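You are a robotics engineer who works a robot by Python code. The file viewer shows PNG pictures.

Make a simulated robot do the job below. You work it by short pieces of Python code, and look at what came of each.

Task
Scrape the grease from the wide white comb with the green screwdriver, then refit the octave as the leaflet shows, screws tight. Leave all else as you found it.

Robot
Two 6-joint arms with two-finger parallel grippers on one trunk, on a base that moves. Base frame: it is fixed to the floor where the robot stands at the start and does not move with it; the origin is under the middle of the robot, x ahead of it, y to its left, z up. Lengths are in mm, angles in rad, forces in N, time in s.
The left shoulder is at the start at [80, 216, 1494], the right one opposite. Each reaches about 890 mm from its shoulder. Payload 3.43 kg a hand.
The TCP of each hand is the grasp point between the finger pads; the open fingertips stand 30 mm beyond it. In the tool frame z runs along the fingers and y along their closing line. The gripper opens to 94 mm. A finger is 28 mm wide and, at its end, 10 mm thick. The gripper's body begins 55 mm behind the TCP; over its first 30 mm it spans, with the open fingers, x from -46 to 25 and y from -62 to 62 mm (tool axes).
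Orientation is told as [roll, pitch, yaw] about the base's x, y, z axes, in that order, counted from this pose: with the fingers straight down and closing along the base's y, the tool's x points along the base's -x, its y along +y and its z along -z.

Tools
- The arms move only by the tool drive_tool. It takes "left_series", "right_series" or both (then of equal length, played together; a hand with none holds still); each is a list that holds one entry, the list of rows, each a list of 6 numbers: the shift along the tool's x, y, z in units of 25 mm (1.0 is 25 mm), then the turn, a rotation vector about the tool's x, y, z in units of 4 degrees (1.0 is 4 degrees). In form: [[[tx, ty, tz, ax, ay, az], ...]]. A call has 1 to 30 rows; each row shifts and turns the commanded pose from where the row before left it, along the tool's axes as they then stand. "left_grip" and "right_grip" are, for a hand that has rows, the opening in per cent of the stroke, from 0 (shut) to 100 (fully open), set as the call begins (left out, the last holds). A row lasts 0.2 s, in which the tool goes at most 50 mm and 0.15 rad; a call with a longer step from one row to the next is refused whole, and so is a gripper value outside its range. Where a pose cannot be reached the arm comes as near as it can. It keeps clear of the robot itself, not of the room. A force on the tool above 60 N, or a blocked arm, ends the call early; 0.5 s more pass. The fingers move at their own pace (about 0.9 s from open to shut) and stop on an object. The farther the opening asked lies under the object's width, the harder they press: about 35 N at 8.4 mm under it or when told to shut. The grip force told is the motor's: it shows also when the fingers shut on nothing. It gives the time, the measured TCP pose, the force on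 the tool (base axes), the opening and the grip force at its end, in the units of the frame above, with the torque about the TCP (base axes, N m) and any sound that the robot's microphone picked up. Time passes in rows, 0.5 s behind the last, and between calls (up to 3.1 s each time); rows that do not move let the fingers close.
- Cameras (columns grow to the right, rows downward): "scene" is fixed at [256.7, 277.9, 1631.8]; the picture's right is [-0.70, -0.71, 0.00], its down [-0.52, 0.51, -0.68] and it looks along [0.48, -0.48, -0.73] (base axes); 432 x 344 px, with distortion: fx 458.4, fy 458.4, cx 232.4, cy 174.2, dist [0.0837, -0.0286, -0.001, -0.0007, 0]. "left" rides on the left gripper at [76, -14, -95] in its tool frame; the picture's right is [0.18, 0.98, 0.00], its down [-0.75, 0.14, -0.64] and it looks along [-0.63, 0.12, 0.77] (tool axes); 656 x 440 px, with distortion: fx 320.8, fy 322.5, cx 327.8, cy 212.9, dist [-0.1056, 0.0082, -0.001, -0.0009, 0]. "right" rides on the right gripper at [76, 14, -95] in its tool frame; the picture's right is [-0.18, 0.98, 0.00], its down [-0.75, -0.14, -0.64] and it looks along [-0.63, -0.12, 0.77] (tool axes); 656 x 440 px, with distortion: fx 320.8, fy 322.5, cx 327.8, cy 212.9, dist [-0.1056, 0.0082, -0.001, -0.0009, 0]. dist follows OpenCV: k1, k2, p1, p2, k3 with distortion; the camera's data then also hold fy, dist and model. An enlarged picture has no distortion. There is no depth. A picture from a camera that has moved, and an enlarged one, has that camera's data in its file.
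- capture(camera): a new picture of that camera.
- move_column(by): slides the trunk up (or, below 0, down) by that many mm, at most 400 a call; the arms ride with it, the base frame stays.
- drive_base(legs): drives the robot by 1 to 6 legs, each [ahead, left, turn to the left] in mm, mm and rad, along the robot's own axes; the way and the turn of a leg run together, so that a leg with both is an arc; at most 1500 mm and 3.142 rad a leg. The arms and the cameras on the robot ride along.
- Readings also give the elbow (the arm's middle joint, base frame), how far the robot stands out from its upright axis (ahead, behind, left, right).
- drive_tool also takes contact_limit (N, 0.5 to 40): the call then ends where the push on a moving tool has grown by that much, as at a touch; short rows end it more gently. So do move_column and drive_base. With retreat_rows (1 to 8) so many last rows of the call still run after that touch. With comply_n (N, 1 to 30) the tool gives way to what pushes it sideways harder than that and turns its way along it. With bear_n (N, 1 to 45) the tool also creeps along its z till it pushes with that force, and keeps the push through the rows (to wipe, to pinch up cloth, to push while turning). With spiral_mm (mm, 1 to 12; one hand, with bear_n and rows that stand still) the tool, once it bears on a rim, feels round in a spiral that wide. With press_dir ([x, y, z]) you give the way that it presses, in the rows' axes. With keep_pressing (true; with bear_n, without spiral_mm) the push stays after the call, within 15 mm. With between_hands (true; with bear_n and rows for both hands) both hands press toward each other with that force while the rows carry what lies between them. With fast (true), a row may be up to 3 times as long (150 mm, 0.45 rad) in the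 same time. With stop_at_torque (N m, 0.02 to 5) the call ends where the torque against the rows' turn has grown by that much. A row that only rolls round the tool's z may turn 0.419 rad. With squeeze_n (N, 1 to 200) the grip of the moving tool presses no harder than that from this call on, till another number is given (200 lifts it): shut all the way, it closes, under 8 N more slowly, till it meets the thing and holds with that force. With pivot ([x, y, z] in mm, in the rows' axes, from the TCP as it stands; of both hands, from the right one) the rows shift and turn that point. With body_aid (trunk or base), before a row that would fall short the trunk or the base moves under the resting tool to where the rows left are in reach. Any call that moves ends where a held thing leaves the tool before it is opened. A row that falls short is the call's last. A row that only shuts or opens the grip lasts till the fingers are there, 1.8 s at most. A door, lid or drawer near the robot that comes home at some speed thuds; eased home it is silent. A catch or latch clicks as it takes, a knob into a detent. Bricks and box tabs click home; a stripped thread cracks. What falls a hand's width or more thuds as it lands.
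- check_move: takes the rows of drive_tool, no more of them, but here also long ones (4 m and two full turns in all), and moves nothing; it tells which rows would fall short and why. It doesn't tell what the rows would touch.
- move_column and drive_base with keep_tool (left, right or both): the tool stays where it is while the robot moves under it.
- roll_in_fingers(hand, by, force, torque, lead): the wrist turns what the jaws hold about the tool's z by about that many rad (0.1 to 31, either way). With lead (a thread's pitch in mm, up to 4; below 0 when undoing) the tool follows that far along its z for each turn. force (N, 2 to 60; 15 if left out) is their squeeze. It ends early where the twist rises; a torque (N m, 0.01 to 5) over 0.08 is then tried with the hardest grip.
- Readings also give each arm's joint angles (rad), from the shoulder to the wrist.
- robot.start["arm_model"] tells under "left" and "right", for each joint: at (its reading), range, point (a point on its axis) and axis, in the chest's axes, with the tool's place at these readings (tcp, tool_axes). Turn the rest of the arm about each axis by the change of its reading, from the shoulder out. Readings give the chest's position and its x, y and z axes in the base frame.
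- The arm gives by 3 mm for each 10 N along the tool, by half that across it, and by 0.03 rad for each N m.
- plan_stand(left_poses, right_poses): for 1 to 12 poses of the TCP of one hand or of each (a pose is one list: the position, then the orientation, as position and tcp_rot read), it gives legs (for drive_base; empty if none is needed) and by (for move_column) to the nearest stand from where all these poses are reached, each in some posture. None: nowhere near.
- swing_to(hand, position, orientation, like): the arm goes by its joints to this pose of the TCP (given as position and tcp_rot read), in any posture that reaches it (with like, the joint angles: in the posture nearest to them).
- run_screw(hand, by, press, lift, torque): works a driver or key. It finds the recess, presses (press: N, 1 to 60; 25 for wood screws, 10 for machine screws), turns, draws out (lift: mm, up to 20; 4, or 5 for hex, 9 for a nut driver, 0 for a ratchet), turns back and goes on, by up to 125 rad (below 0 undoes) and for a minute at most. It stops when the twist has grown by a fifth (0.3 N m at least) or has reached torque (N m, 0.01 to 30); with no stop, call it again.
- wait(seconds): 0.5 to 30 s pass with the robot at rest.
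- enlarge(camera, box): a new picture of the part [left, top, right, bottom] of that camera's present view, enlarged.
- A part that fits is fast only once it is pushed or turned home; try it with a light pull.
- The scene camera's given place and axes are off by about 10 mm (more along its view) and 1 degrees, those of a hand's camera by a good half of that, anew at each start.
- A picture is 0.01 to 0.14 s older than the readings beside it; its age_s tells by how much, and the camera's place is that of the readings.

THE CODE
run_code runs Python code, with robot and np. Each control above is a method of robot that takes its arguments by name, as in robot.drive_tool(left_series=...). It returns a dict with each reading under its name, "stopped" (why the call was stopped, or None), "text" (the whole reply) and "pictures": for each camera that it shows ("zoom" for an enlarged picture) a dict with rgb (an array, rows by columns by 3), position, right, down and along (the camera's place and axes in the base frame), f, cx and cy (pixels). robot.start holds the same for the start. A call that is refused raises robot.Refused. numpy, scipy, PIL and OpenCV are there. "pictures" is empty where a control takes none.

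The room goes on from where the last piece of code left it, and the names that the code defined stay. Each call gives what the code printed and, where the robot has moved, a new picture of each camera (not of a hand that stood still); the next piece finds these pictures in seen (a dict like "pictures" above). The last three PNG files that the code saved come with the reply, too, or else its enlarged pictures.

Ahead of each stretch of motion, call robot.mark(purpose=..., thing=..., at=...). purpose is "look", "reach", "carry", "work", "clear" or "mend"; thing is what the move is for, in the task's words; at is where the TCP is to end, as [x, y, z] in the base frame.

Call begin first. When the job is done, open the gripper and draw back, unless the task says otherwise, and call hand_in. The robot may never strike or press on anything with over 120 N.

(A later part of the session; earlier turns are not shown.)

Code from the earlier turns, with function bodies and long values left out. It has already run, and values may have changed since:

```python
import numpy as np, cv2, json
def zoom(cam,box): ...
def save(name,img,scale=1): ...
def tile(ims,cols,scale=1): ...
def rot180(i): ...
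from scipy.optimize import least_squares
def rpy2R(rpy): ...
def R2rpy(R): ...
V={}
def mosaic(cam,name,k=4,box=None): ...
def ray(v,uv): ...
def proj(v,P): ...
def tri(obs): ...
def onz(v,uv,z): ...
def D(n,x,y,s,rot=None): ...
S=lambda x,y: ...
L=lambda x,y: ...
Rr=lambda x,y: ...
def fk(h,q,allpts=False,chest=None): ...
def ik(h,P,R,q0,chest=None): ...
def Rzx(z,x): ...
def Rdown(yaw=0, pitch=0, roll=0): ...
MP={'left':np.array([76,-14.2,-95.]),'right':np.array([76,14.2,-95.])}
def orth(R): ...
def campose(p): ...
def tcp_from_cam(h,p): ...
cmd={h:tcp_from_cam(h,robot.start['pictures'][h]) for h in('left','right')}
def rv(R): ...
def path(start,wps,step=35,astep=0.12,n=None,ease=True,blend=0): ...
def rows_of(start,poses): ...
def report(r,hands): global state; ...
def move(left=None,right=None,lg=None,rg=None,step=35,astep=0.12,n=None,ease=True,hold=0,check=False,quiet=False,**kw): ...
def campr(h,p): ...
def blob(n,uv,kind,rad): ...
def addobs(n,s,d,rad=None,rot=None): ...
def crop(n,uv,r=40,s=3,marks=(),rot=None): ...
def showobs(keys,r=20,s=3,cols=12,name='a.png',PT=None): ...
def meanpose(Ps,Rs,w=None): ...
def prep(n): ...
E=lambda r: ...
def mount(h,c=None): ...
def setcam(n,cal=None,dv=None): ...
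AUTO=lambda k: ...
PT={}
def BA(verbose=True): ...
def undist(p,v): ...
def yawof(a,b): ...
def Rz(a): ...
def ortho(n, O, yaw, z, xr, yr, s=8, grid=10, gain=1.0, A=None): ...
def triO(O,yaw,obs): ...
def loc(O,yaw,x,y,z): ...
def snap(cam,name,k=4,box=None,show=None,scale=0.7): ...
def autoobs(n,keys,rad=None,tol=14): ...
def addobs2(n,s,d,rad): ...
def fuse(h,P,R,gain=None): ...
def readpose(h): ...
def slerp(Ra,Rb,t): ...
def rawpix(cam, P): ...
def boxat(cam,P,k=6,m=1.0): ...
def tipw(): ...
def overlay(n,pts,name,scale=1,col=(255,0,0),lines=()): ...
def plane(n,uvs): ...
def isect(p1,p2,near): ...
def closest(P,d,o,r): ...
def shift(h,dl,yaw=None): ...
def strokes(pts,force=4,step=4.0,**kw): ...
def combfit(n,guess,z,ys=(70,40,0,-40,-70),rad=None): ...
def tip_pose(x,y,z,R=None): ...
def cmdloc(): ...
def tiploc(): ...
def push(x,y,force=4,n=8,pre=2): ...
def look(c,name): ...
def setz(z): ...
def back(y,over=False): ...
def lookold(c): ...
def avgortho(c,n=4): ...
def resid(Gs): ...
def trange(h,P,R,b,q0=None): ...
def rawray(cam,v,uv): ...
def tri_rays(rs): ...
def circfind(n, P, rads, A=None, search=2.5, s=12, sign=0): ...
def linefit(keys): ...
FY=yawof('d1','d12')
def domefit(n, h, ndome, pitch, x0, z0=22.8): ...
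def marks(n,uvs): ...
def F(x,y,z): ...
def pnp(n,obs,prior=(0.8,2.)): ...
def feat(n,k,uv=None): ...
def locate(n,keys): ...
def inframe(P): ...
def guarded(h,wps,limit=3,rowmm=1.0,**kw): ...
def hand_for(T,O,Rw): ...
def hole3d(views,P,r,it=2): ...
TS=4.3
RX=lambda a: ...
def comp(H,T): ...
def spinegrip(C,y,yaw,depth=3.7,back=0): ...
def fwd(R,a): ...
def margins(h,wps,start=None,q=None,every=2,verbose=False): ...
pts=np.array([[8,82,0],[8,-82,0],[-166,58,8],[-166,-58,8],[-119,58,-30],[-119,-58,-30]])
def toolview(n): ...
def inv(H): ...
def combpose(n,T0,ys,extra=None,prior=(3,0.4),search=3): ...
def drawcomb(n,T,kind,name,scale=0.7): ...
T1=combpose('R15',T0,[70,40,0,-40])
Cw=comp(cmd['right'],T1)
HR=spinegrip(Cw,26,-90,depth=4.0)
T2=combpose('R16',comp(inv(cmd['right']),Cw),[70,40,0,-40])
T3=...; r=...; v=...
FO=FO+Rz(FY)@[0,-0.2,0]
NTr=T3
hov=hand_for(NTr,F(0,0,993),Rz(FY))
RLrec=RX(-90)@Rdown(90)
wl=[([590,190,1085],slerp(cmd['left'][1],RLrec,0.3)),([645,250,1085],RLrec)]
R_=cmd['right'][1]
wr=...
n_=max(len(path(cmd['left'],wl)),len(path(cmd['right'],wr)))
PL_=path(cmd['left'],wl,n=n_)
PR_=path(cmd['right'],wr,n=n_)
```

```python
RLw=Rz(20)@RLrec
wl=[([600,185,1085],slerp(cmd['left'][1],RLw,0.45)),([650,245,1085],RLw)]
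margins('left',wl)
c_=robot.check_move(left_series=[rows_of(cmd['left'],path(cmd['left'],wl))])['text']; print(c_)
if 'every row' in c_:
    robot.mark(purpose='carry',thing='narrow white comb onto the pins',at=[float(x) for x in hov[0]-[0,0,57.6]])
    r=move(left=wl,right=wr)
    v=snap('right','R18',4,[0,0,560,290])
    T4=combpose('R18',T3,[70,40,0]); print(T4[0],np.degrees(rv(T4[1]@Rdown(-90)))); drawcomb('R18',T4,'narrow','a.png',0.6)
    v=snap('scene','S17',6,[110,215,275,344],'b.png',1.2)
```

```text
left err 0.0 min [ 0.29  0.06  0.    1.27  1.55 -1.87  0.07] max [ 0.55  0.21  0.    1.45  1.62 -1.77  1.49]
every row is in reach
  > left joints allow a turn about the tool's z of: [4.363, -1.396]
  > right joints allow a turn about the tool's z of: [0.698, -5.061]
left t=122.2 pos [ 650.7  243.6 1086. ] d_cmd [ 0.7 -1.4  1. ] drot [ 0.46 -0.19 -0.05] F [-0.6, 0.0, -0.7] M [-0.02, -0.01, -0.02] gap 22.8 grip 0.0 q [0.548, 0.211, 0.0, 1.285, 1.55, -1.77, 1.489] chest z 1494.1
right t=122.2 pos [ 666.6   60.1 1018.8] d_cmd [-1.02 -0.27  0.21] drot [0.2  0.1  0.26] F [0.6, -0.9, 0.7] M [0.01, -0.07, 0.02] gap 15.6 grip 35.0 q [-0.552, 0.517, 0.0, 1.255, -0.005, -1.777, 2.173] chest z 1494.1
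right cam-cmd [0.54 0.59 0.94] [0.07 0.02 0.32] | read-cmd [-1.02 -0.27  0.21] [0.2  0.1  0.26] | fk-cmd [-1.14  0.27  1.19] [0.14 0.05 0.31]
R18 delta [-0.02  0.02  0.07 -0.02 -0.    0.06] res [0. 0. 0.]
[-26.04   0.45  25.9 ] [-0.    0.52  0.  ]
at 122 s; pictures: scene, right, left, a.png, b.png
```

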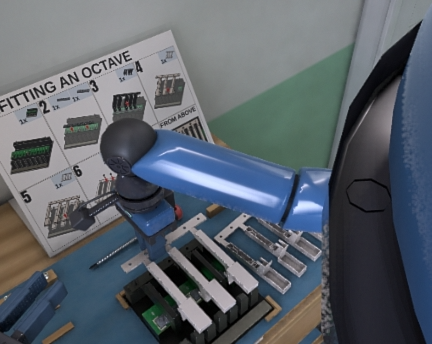

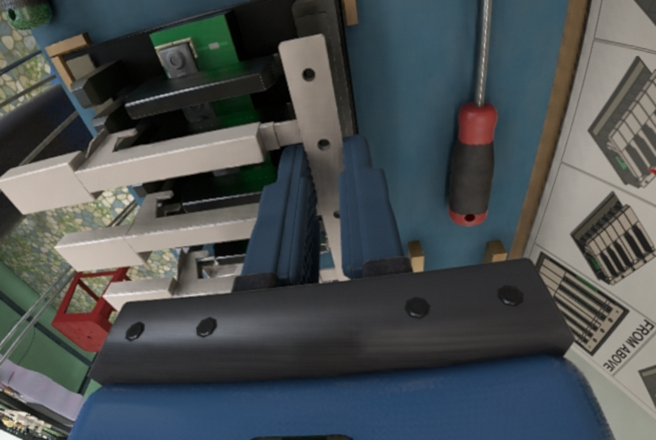

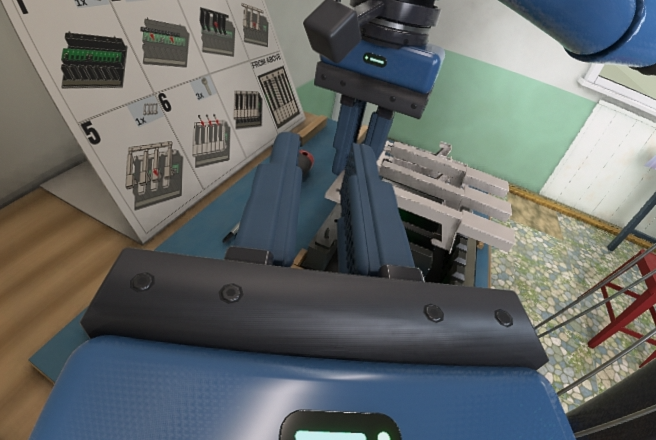

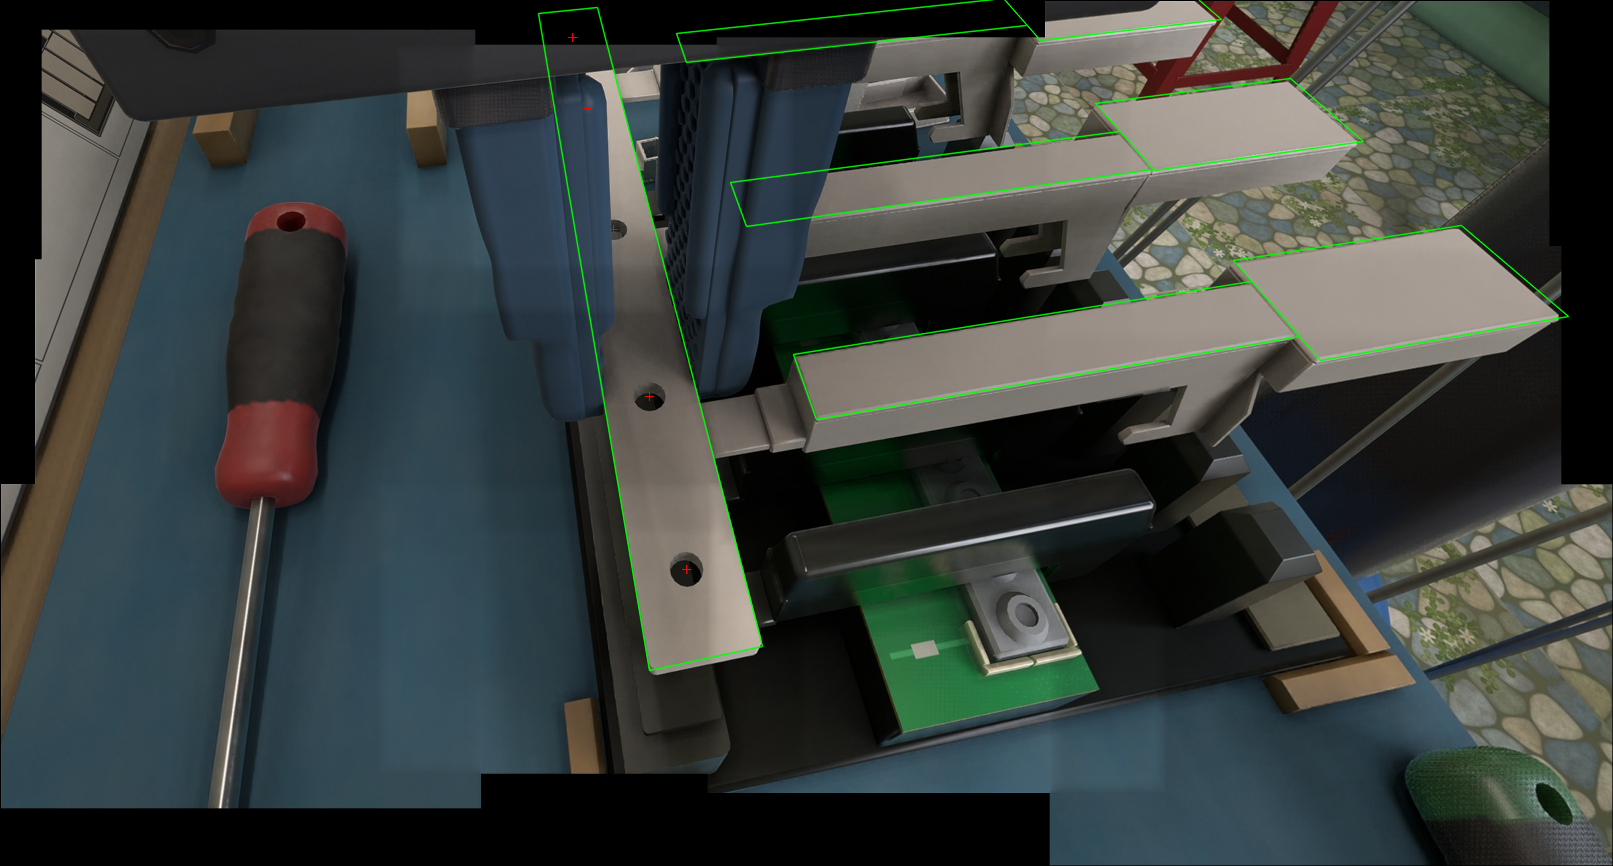

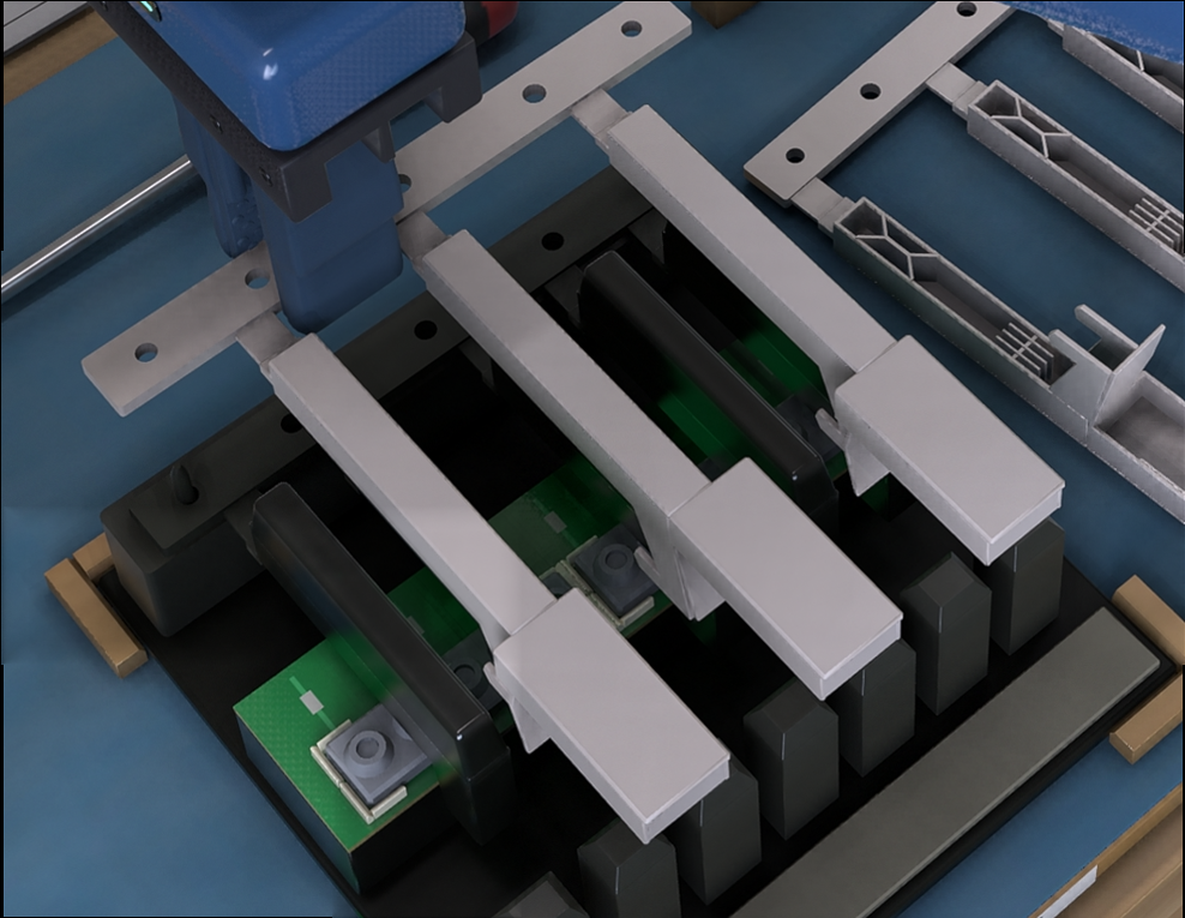

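```python
PT['d1']=PT['d1']+Rz(FY)@[0,-0.2,0] if not globals().get('_sh') else PT['d1']; _sh=True
def solve_comb(hv,T,views,land=(),hp0=None,tp=(0.15,0.1)):
    # hv: hand-camera view holding the comb; views: {other view: hole ys}; land: landmarks seen in hv
    v=V[hv]; h=v['cam']; hp0=hp0 or meanpose([v['hand0'][0],cmd[h][0]],[v['hand0'][1],cmd[h][1]],[2,1]); v['hand']=hp0; setcam(hv)
    LO_={k:feat(hv,k) for k in land}; C=comp(hp0,T)
    for it in range(2):
        O={(n,y):circfind(n,C[0]+C[1]@[0,y,0],[2.5 if abs(y)==70 else 2.8],A=C[1],search=3 if it==0 else 1.2)[0] for n,ys in views.items() for y in ys}
        def mk(d):
            H_=(hp0[0]+d[:3],E(np.radians(d[3:6]))@hp0[1]); T_=(T[0]+d[6:9],T[1]@E(np.radians(d[9:]))); return H_,comp(H_,T_)
        def f(d):
            H_,C_=mk(d); v['hand']=H_; setcam(hv)
            return np.concatenate([d[:3]/0.6,d[3:6]/0.1,d[6:9]/tp[0],d[9:]/tp[1]]+[(proj(V[n],C_[0]+C_[1]@[0,y,0])-u)/0.35 for (n,y),u in O.items()]+[(proj(v,PT[k])-u)/0.7 for k,u in LO_.items()])
        s=least_squares(f,np.zeros(12),loss='soft_l1',f_scale=2); f(s.x); H_,C=mk(s.x)
    print('delta',s.x,'res',s.fun[12:].round(1))
    print('comb in frame',inframe(C[0]),'rot',np.degrees(rv(Rz(-FY)@C[1])),'| hand-cmd',H_[0]-cmd[h][0],np.degrees(rv(H_[1]@cmd[h][1].T)))
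    return H_,C
H_,C=solve_comb('R18',T4,{'S17':[70,-40,-70]},['d1'])
def drawW(n,C,kind,name,scale):
    zt=8.3 if kind=='narrow' else 4.0
    keys={'narrow':[(47.14,47.2),(0,4.7),(-47.14,-48.9)],'wide':[(70.71,75.7),(23.57,18.5),(-23.57,-22.0),(-70.71,-75.8)]}[kind]; Ls=[]
    for c,t in keys:
        q=[(-114.3,c+11.15,zt),(-165.,c+11.15,zt),(-165.,c-11.15,zt),(-114.3,c-11.15,zt)]; Ls+=[(q[i],q[(i+1)%4]) for i in range(4)]
    w=lambda p:C[0]+C[1]@np.array(p,float)
    return overlay(n,[w((0,y,0)) for y in(70,40,0,-40,-70)],name,scale,lines=[(w(a),w(b)) for a,b in Ls])
drawW('S17',C,'narrow','b.png',1.4);
```

```text
delta [-0.43 -0.02 -0.13 -0.01  0.01  0.03 -0.02 -0.02  0.01 -0.02  0.    0.04] res [-0.2 -0.2  0.   0.2  0.1 -0.  -0.  -0.1]
comb in frame [ -0.52   0.05 993.14] rot [0.03 0.05 0.33] | hand-cmd [-0.59  0.09  0.25] [0.08 0.05 0.23]
at 122 s; pictures: b.png
```

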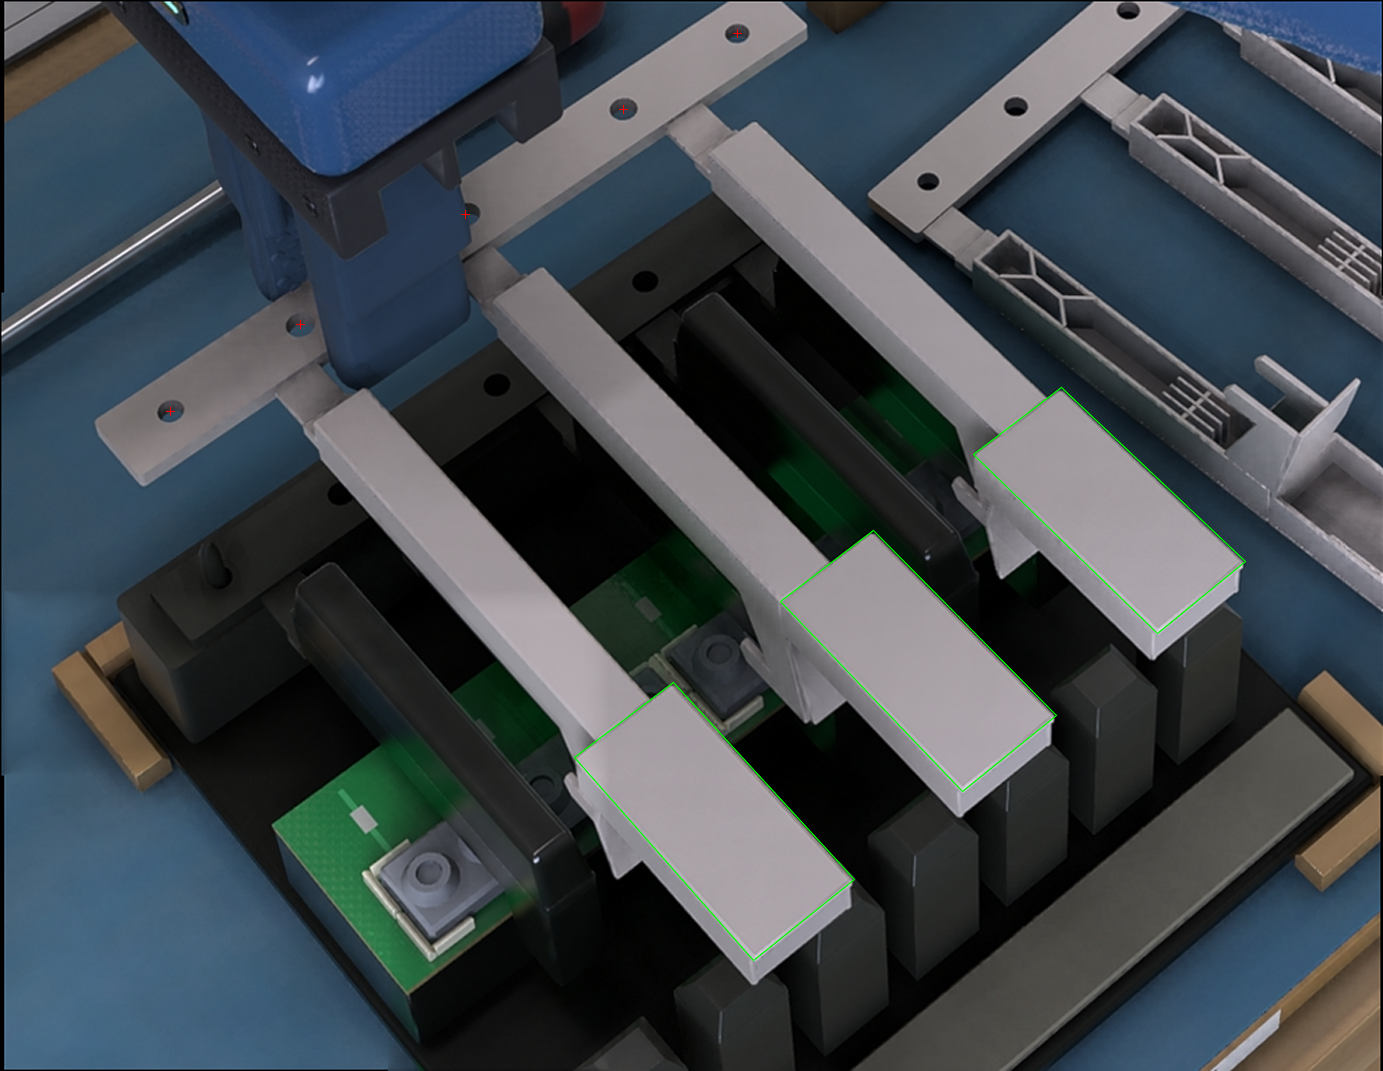

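```python
cmd['right']=H_; NTr=comp(inv(H_),C)
tg=lambda z,x=0,y=-0.15:hand_for(NTr,F(x,y,z),Rz(FY))
r=guarded('right',[tg(989),tg(954)],4,3.0)
v=snap('right','R19',4,[150,0,420,200]); T5=combpose('R19',NTr,[70,40,0],prior=(1,0.3))
v=snap('scene','S18',6,[110,215,275,344])
H_,C=solve_comb('R19',T5,{'S18':[70,-40,-70]},['d1']); drawW('S18',C,'narrow','b.png',1.3);
```

```text
> right joints allow a turn about the tool's z of: [0.698, -5.061]
right t=125.4 pos [669.1  60.8 979.4] d_cmd [ 1.44  0.56 -0.29] drot [ 0.09 -0.01 -0.15] F [0.8, 0.3, 0.2] M [0.01, -0.04, 0.0] gap 15.6 grip 35.3 q [-0.548, 0.517, 0.0, 1.131, -0.005, -1.651, 2.18] chest z 1494.1
right cam-cmd [ 0.77 -0.66 -0.88] [ 0.1  -0.03 -0.19] | read-cmd [ 1.44  0.56 -0.29] [ 0.09 -0.01 -0.15] | fk-cmd [ 1.06 -0.54  0.48] [ 0.15 -0.05 -0.18]
code55:18: RuntimeWarning: invalid value encountered in scalar divide
  W=np.array(P)+A@np.array([(c0-I[k])/s,(c0-J[k])/s,0]); return proj(V[n],W),W,float(sc2.max()/np.median(sc))
R19 delta [-0.79  3.56  5.95  1.96  0.01  3.24] res [ 0.5 19.7  1.6]
delta [-0.31 -0.87  1.57 -0.2  -0.01 -1.45 -0.06 -0.06 -0.09 -0.12  0.   -0.26] res [17.9 -1.  -0.7  0.1 -6.8  1.3  0.1 -0.1]
comb in frame [  3.25  -2.1  949.39] rot [ 1.71 -0.05  1.41] | hand-cmd [ 0.43 -0.9   1.18] [-0.13 -0.02 -1.57]
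at 125 s; pictures: scene, right, left, b.png
```

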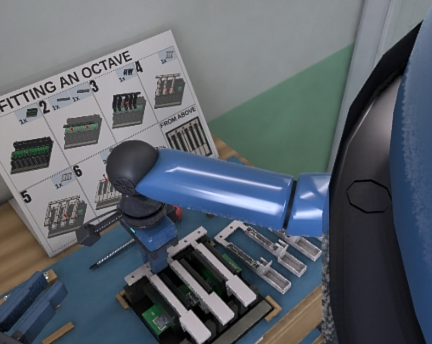

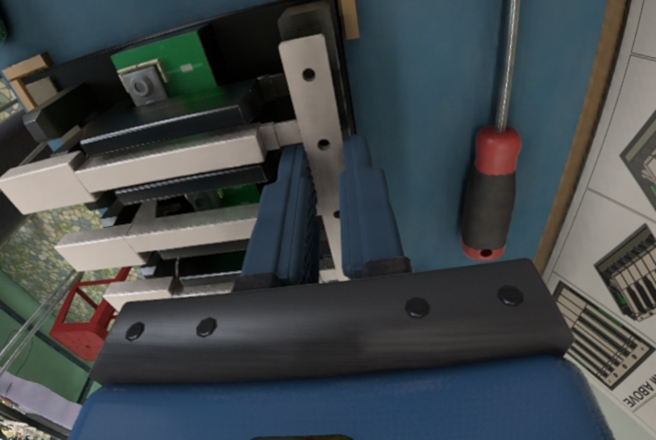

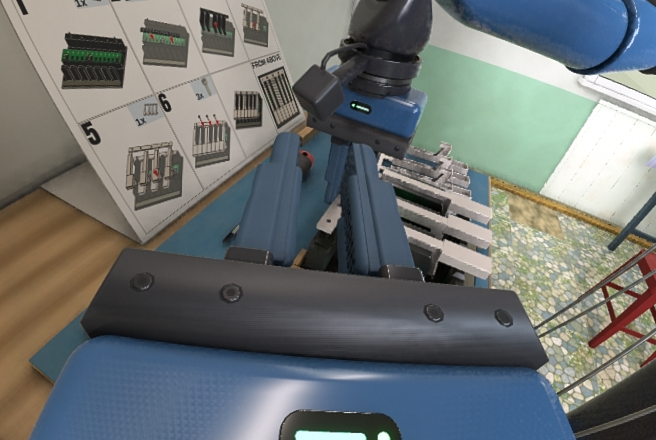

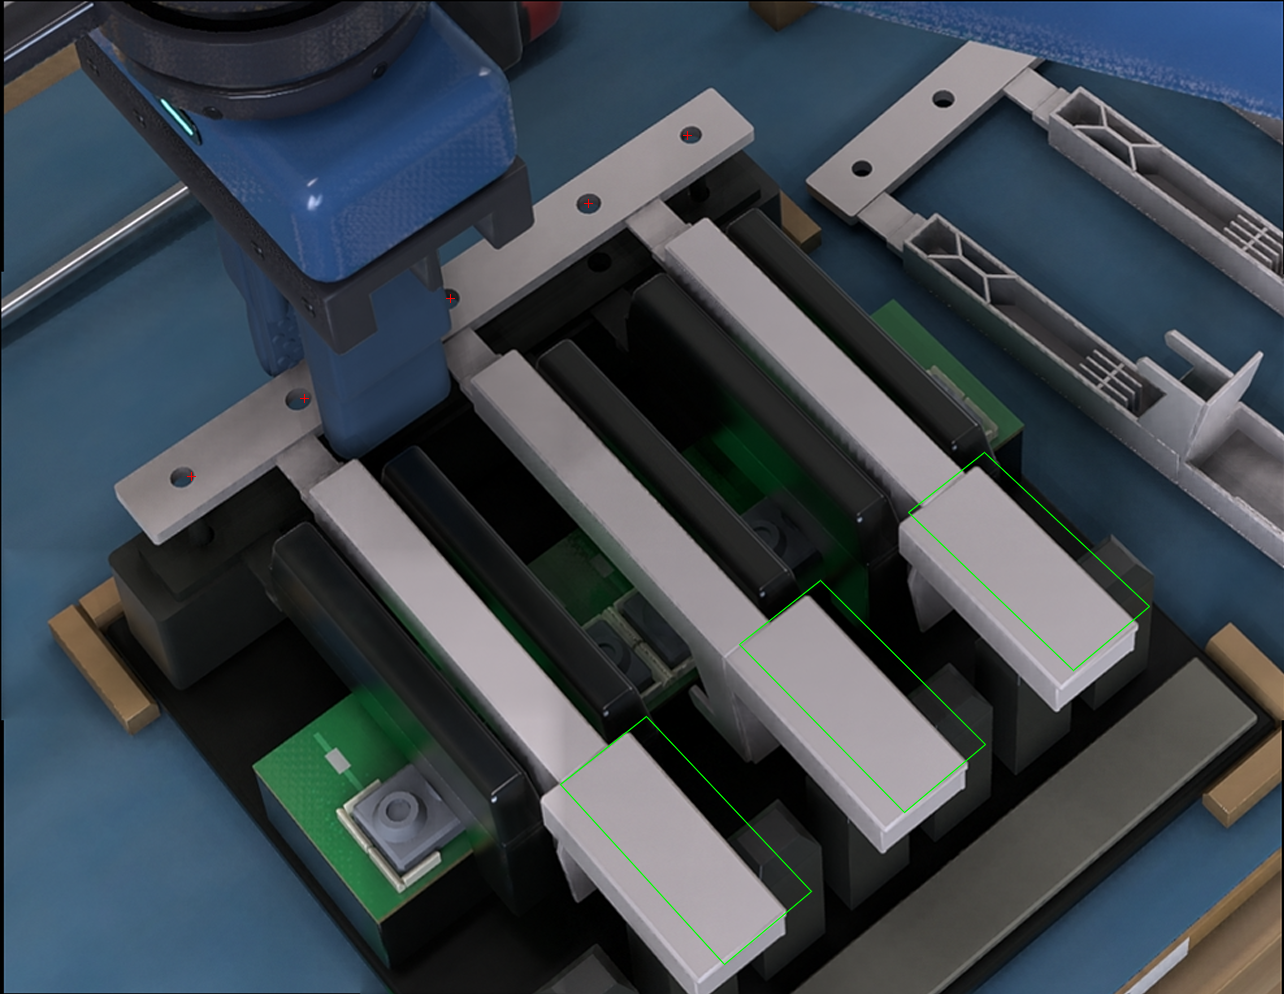

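```python
T5=combpose('R19',NTr,[70,40],prior=(0.5,0.15))
H_,C=solve_comb('R19',T5,{'S18':[70,-40,-70]},['d1']); drawW('S18',C,'narrow','b.png',1.0);
```

```text
R19 delta [ 0.04  0.04 -0.1  -0.   -0.   -0.01] res [0.1 0.1]
delta [ 0.27  0.07 -0.12  0.01 -0.02 -0.03 -0.05 -0.   -0.01  0.    0.   -0.  ] res [-0.1  0.1 -0.1  0.1  0.  -0.   0.  -0.2]
comb in frame [  0.99  -0.04 953.57] rot [ 0.08 -0.03 -0.16] | hand-cmd [ 1.01  0.03 -0.51] [ 0.07 -0.03 -0.15]
at 125 s; pictures: b.png
```

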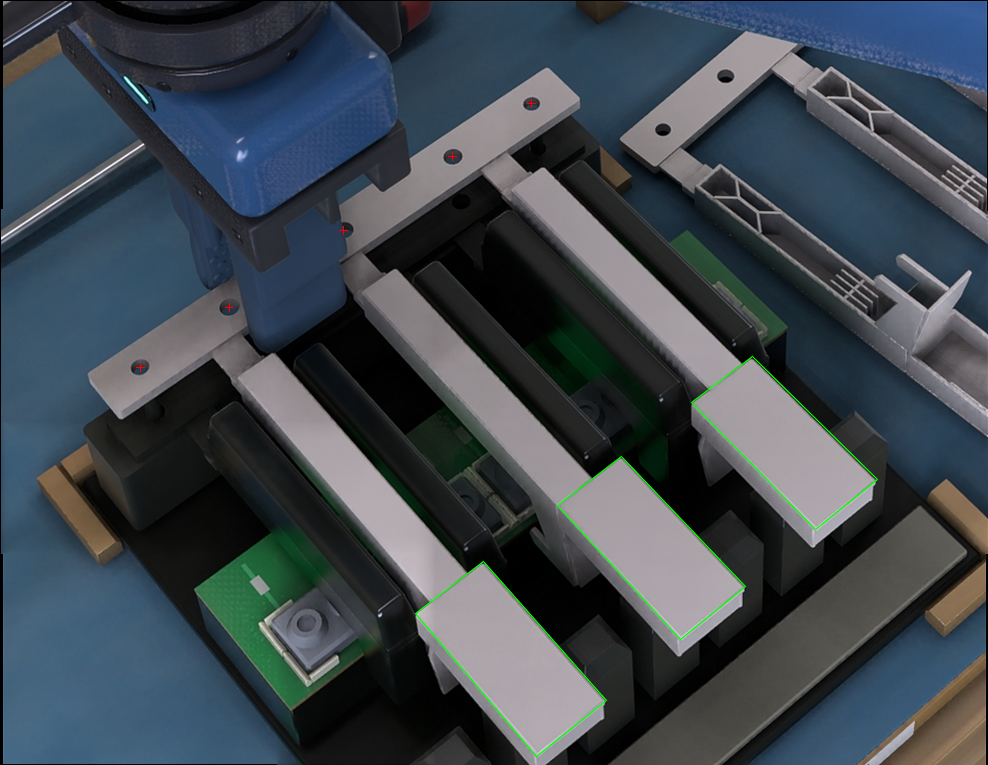

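```python
cmd['right']=H_; NTr=comp(inv(H_),C)
r=guarded('right',[tg(951,-0.1),tg(934.6,-0.3)],4,1.5)
v=snap('right','R20',4,[150,0,420,200]); T5=combpose('R20',NTr,[40],prior=(0.3,0.1))
v=snap('scene','S19',6,[110,215,275,344])
H_,C=solve_comb('R20',T5,{'S19':[-40]},['d1']); drawW('S19',C,'narrow','b.png',1.3); save('a.png',rot180(V['R20']['rgb']))
```

```text
> right joints allow a turn about the tool's z of: [0.698, -5.061]
right t=128.4 pos [667.   60.8 962. ] d_cmd [-0.32  0.53  1.82] drot [ 0.31 -0.19 -0.11] F [1.3, 0.9, 2.1] M [0.05, -0.08, 0.0] gap 15.6 grip 35.0 q [-0.55, 0.515, 0.0, 1.077, -0.003, -1.593, 2.182] chest z 1494.2
right cam-cmd [-1.27 -0.1   0.9 ] [ 0.28 -0.05 -0.22] | read-cmd [-0.32  0.53  1.82] [ 0.31 -0.19 -0.11] | fk-cmd [-0.93 -0.04  1.8 ] [ 0.31 -0.09 -0.17]
R20 delta [ 0.03  0.01  0.02 -0.    0.   -0.  ] res [0.]
delta [ 0.45  0.14  0.46 -0.02 -0.01 -0.02 -0.08  0.03 -0.04 -0.01 -0.    0.01] res [-0.2  0.4 -0.1 -0.2]
comb in frame [ -0.39   0.17 935.91] rot [ 0.17 -0.08 -0.12] | hand-cmd [-0.08  0.29  1.37] [ 0.18 -0.09 -0.13]
at 128 s; pictures: scene, right, b.png, a.png
```

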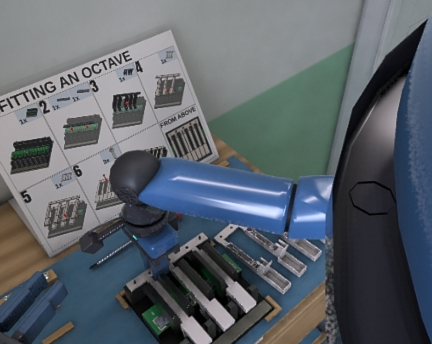

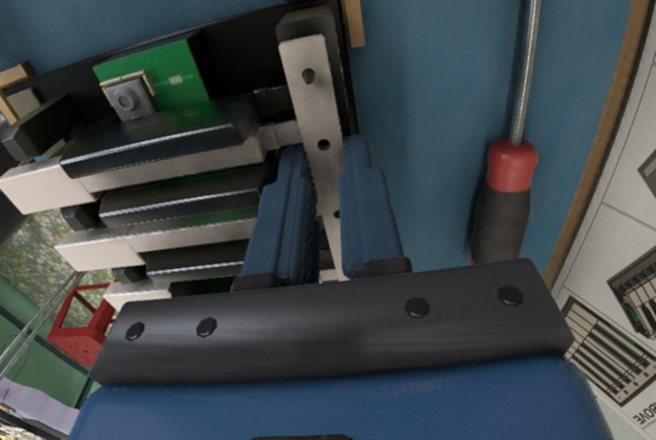

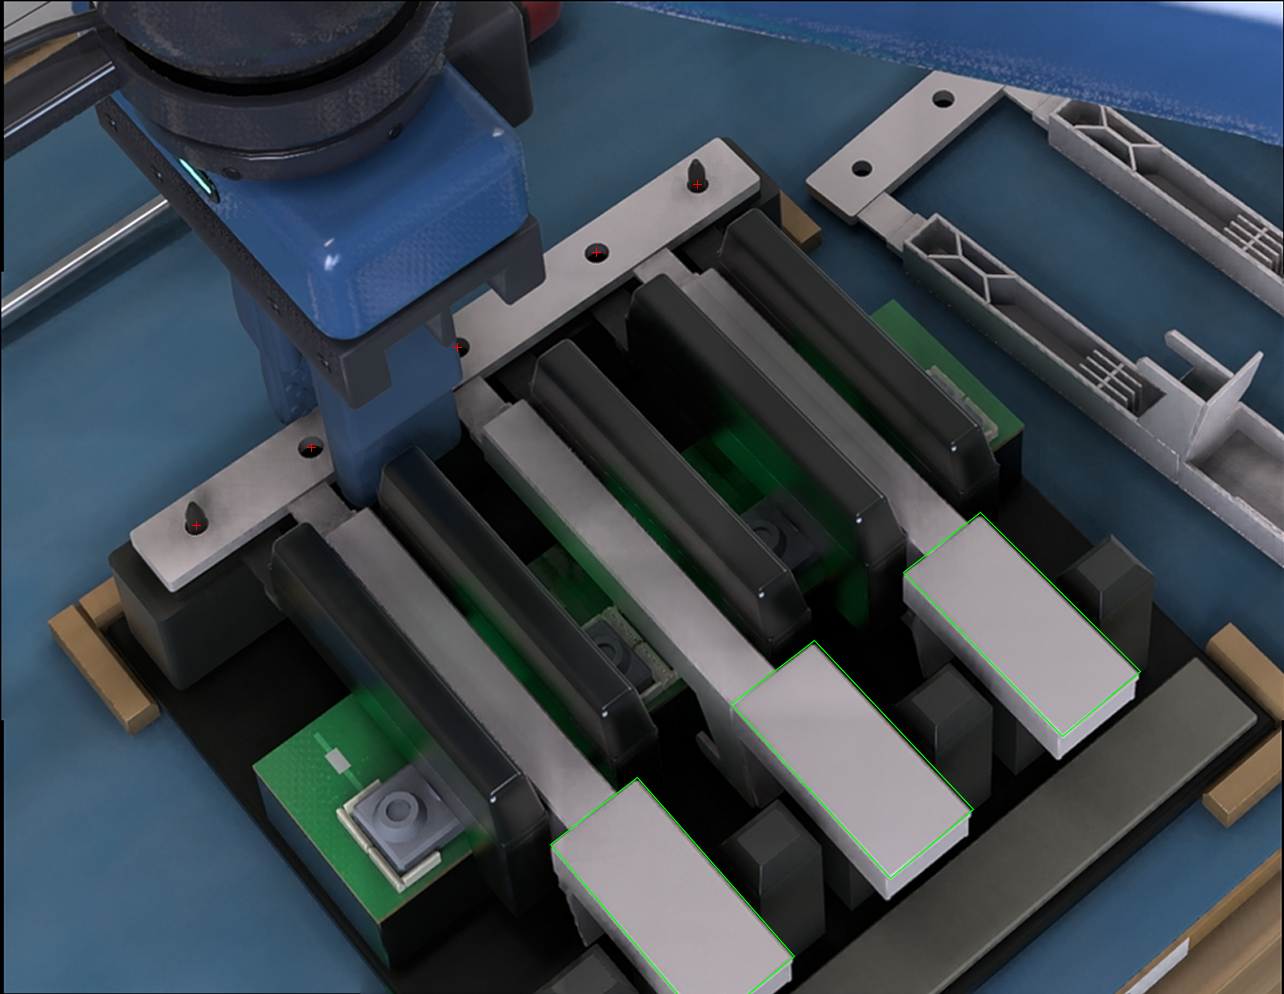

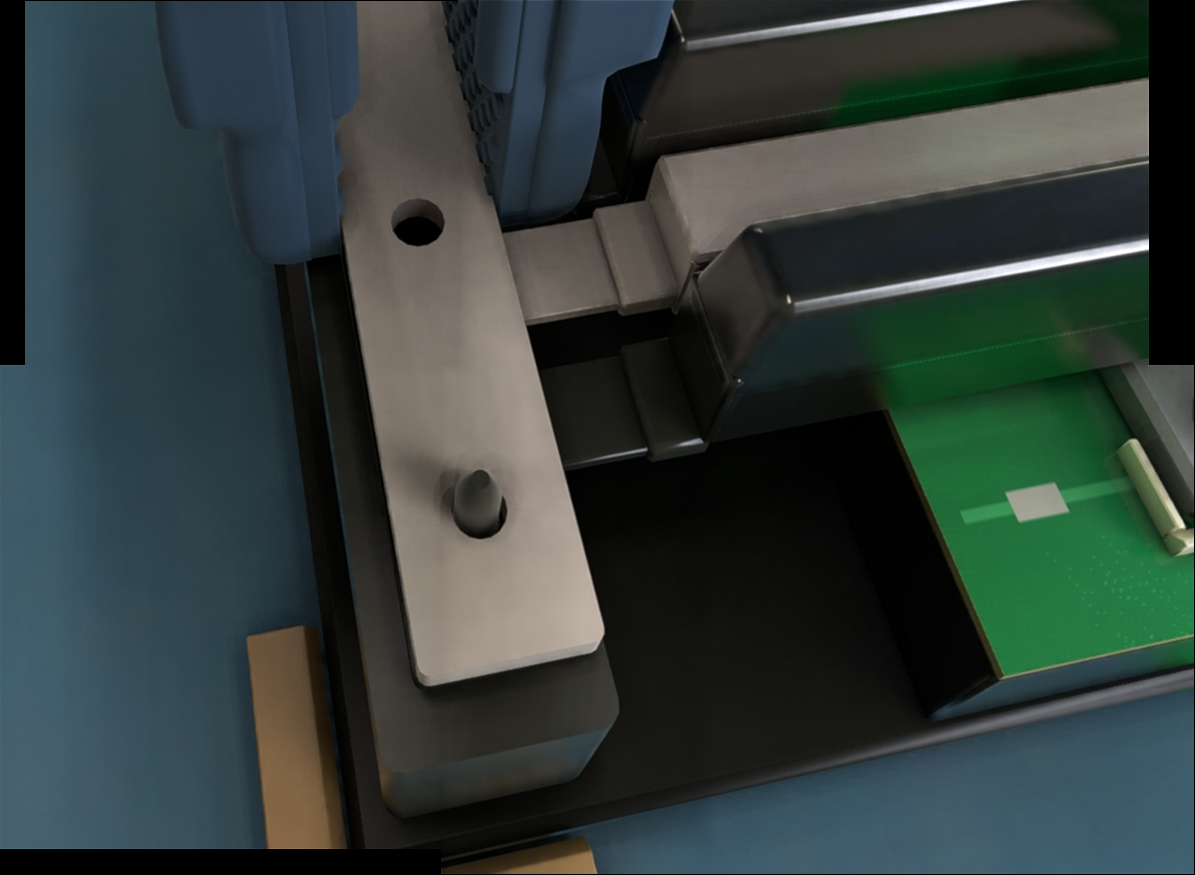

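```python
robot.mark(purpose='clear',thing='narrow white comb',at=[667,61,1015])
r=move(right=[(cmd['right'][0]+[0,0,0.9],cmd['right'][1])],n=1,hold=2,rg=22.5)
WO,WY=combfit('S15',(np.array([661,-155,898.7]),2.43),898.7,ys=(70,40)); print(WO,WY)
WO,WY=combfit('S11',(np.array([661,-155,898.7]),2.43),898.7); print(WO,WY)
RW=Rdown(WY); PWg=loc(WO,WY,-70,-18.5,923.0)
wr=[(cmd['right'][0]+[0,0,52],cmd['right'][1]),([630,-80,1020],Rdown(-42)),(PWg+[0,0,70],RW)]
margins('right',wr)
robot.mark(purpose='reach',thing='wide white comb',at=[float(x) for x in PWg])
r=move(right=wr)
v=snap('scene','S20',6,[110,225,275,344],'b.png',1.3)
v=snap('right','R21',4,[170,0,656,260],'a.png',0.65)
for y in(40,0,-40): print(y,inframe(circfind('S20',F(0,y,935.3),[2.8],sign=1)[1]))
```

```text
> right joints allow a turn about the tool's z of: [0.698, -5.061]
right t=129.5 pos [666.9  60.9 961.7] d_cmd [-0.42  0.63  0.62] drot [-0.01  0.23 -0.11] F [-0.2, 1.0, 0.7] M [0.0, 0.04, -0.04] gap 20.6 grip 0.0 q [-0.552, 0.522, 0.0, 1.066, -0.005, -1.597, 2.183] chest z 1494.1
fit [70, 40] scale 0.9986 res 0.0
[ 660.94 -154.85  898.7 ] 2.431418624368416
fit [70, 40, 0, -40, -70] scale 0.9991 res 0.05
[ 660.96 -154.9   898.7 ] 2.4091892042136576
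right err 0.0 min [-0.55  0.08  0.    1.19 -0.01 -1.91  0.06] max [-0.1   0.52  0.    1.81  0.   -1.71  2.18]
  > right joints allow a turn about the tool's z of: [2.793, -2.967]
right t=133.6 pos [ 591.6 -176.2  992. ] d_cmd [-0.2   0.13 -1.  ] drot [-0.12  0.22 -0.  ] F [0.2, 0.1, 0.4] M [0.02, 0.0, -0.02] gap 20.6 grip 0.1 q [-0.105, 0.079, 0.0, 1.806, -0.002, -1.887, 0.063] chest z 1494.1
right cam-cmd [-0.35 -0.68  0.07] [-0.04  0.11 -0.03] | read-cmd [-0.2   0.13 -1.  ] [-0.12  0.22 -0.  ] | fk-cmd [0.42 0.22 0.94] [-0.13  0.09 -0.04]
40 [ -0.65  40.19 935.3 ]
0 [ -0.75   0.23 935.3 ]
-40 [ -0.86 -39.73 935.3 ]
at 134 s; pictures: scene, right, b.png, a.png
```

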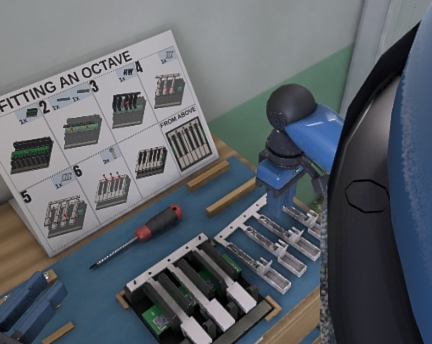

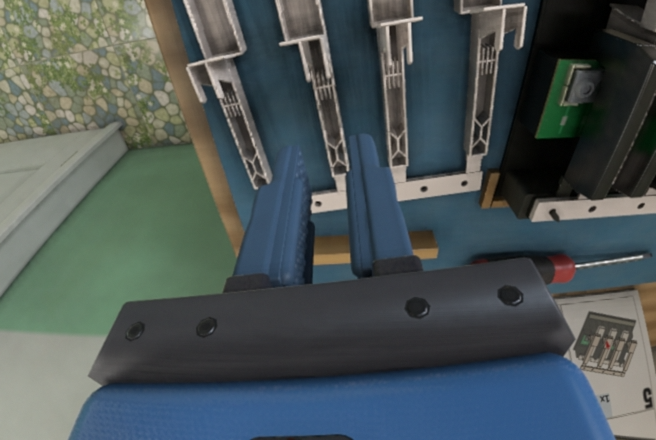

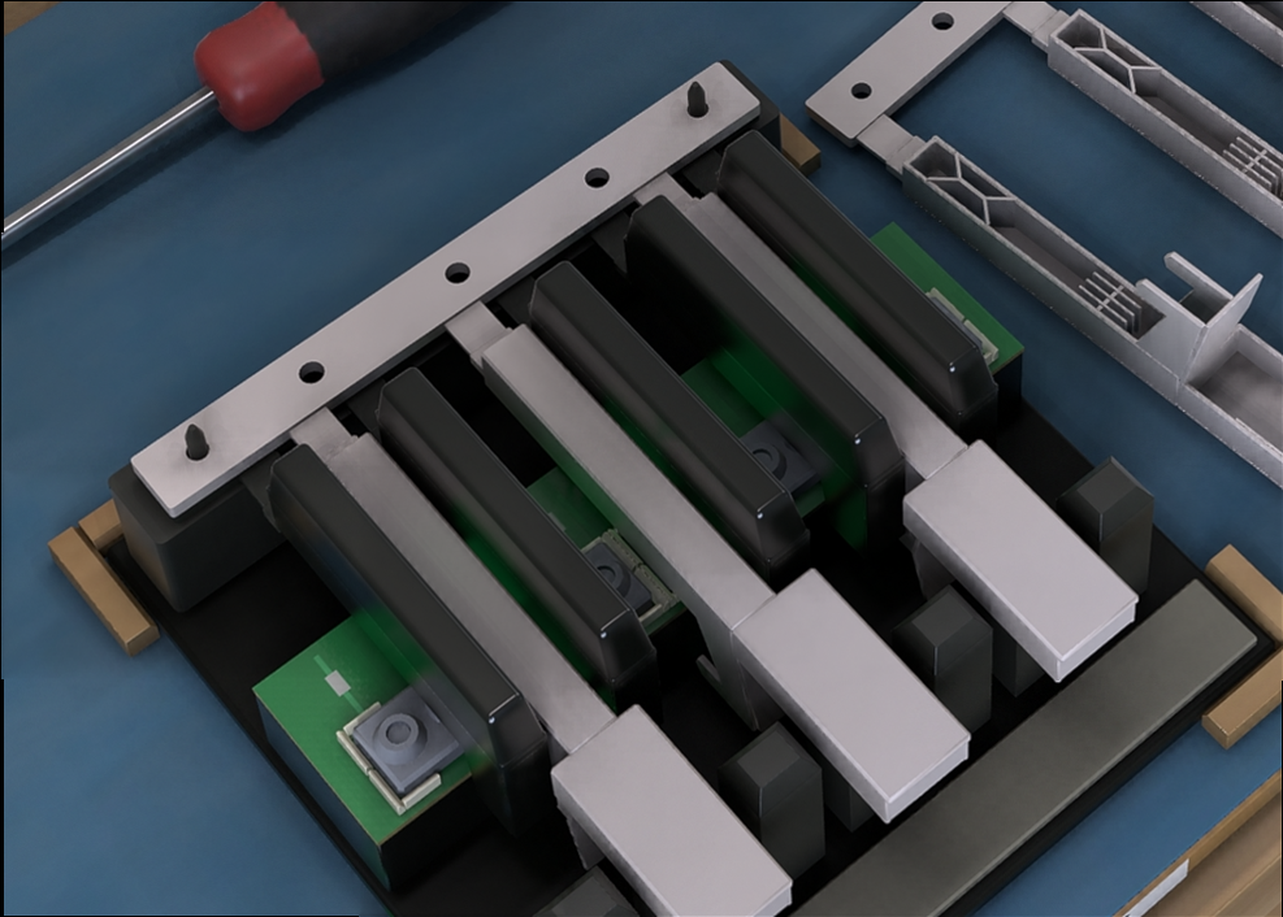

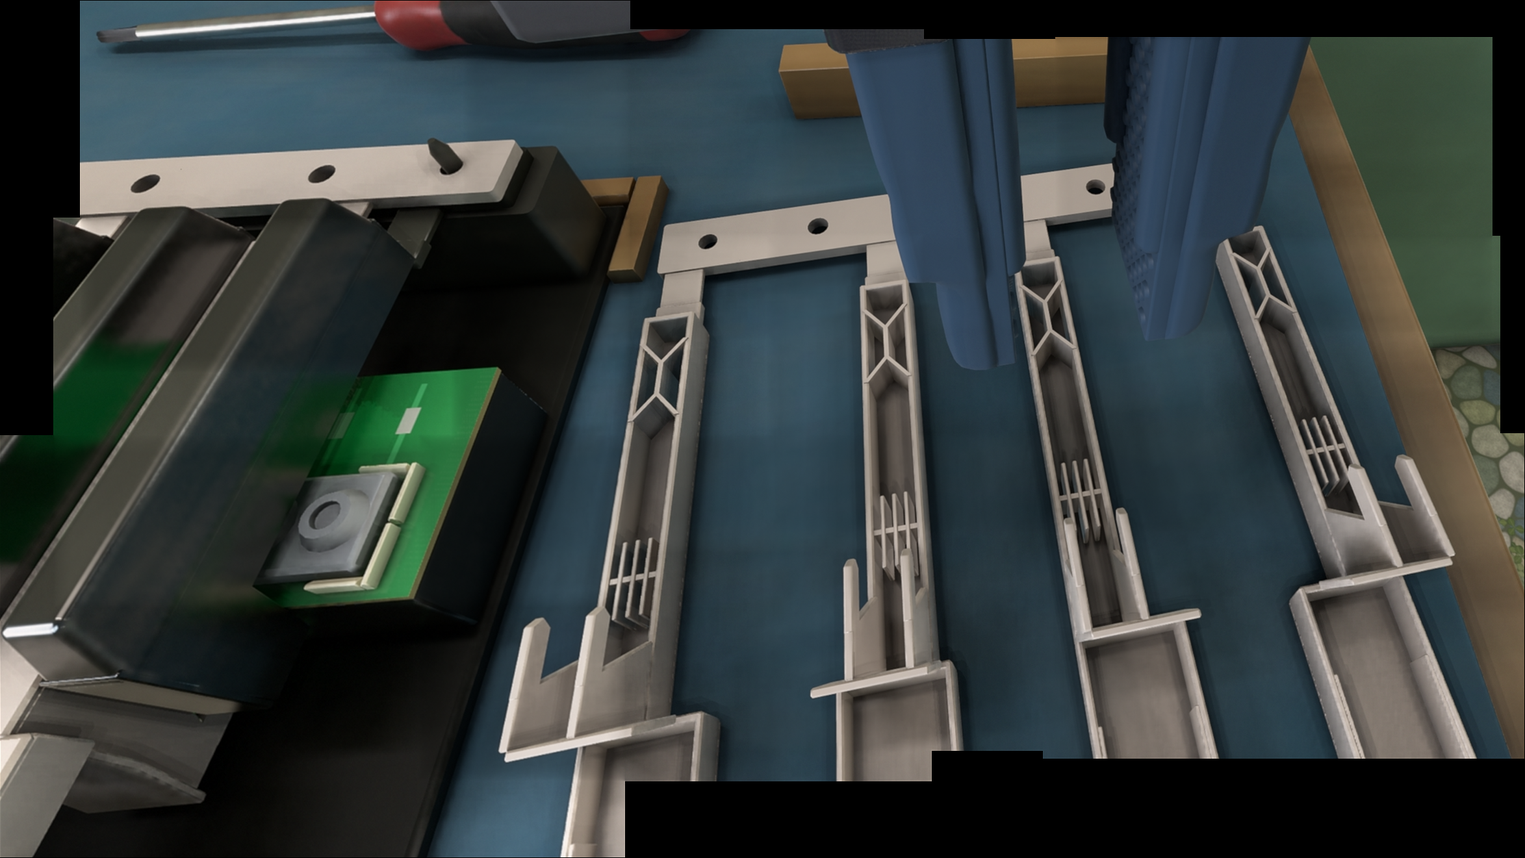

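```python
for k,y in(('xh1',70),('xh2',40),('xh4',-40)): PT[k]=loc(WO,WY,0,y,898.7)
PT['d12']=PT['d12']+Rz(FY)@[0,-0.2,0]
hp=locate('R21',['xh1','xh2','xh4','d12'])
for y in(0,-40): P_,e=hole3d(['S20','R21'],F(-0.6,y,935.3),2.8); print(y,inframe(P_),e)
fuse('right',*hp,gain=0.8)
r=move(right=[(PWg+[0,0,40],RW),(PWg,RW)],step=14)
r=move(right=[cmd['right']],n=1,rg=0,squeeze_n=200)
Wcomb=(WO-[0,0,TS],Rz(WY)@RX(180))
hp=meanpose([cmd['right'][0],readpose('right')[0]],[cmd['right'][1],readpose('right')[1]],[2,1]); cmd['right']=hp
WT=comp(inv(hp),Wcomb); print(WT[0]); WT[0][1]=18.5
HRw=(np.array([575,-50,1072.]),Rdown(0,0,90)); Cw=comp(HRw,WT)
HLg=spinegrip(Cw,-1.75,90,4.0); HLpre=spinegrip(Cw,-1.75,90,4.0,back=45); print(HLg,HLpre[0])
wr=[(hp[0]+[0,0,76],RW),([600,-165,1040],fwd(slerp(RW,HRw[1],0.3),12)),([585,-100,1070],fwd(slerp(RW,HRw[1],0.85),3)),HRw]
wl=[HLpre]
margins('right',wr); margins('left',wl)
ptsW=np.array([[8,82,0],[8,-82,0],[-166,82,4],[-166,-82,4],[-119,82,-34],[-119,-82,-34]])
print('lowest',[round(min((comp(H_,WT)[0]+ptsW@comp(H_,WT)[1].T)[:,2])) for H_ in path(cmd['right'],wr)])
print('y max',[round(max((comp(H_,WT)[0]+ptsW@comp(H_,WT)[1].T)[:,1])) for H_ in path(cmd['right'],wr)])
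move(left=wl,right=wr,check=True)
```

```text
R21 pnp res {'xh1': 0.4, 'xh2': 0.3, 'xh4': 0.3, 'd12': 0.4} hand-cmd [ 0.52 -0.2  -0.67] [-0.08  0.3  -0.12]
R21 pnp res {'xh1': 0.4, 'xh2': 0.3, 'xh4': 0.3, 'd12': 0.4} hand-cmd [ 0.52 -0.2  -0.66] [-0.09  0.31 -0.12]
0 [ -0.25  -0.03 934.55] [0.04, 0.04]
-40 [ -0.39 -40.01 934.55] [0.02, 0.02]
  > right joints allow a turn about the tool's z of: [2.793, -2.967]
right t=135.3 pos [ 592.6 -176.3  922. ] d_cmd [ 0.8   0.03 -1.  ] drot [ 0.23 -0.1  -0.06] F [-0.5, 0.7, 0.6] M [-0.03, 0.01, -0.01] gap 20.6 grip 0.1 q [-0.101, 0.058, 0.0, 1.611, 0.003, -1.669, 0.063] chest z 1494.1
  > right joints allow a turn about the tool's z of: [2.793, -2.967]
right t=136.0 pos [ 592.6 -176.1  921.8] d_cmd [ 0.8   0.23 -1.2 ] drot [-0.16 -0.35 -0.12] F [-0.4, -0.2, -0.2] M [0.0, -0.04, 0.0] gap 12.0 grip 34.7 q [-0.106, 0.054, 0.0, 1.614, -0.003, -1.662, 0.066] chest z 1494.1
[-69.66  18.51  28.32]
(array([ 644.41,    4.32, 1092.28]), array([[-0., -1.,  0.],
       [-0., -0., -1.],
       [ 1., -0., -0.]])) [ 644.32   49.32 1092.32]
right err 0.0 min [-0.1   0.02  0.    1.46 -0.   -1.88 -0.08] max [ 0.23  0.06  0.    1.93  1.56 -1.68  0.06]
left err 0.0 min [ 0.09  0.18  0.    1.29  1.56 -1.75  1.5 ] max [ 0.47  0.22  0.    1.33  1.56 -1.66  1.51]
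lowest [902, 928, 962, 965, 964, 963, 963, 964, 965, 968, 971, 976, 981, 988, 995, 1001, 1006, 1008]
y max [-73, -73, -73, -68, -64, -61, -60, -58, -54, -49, -46, -44, -44, -44, -46, -32, -23, -18]
18 rows: every row is in reach
at 136 s; pictures: scene, right
```

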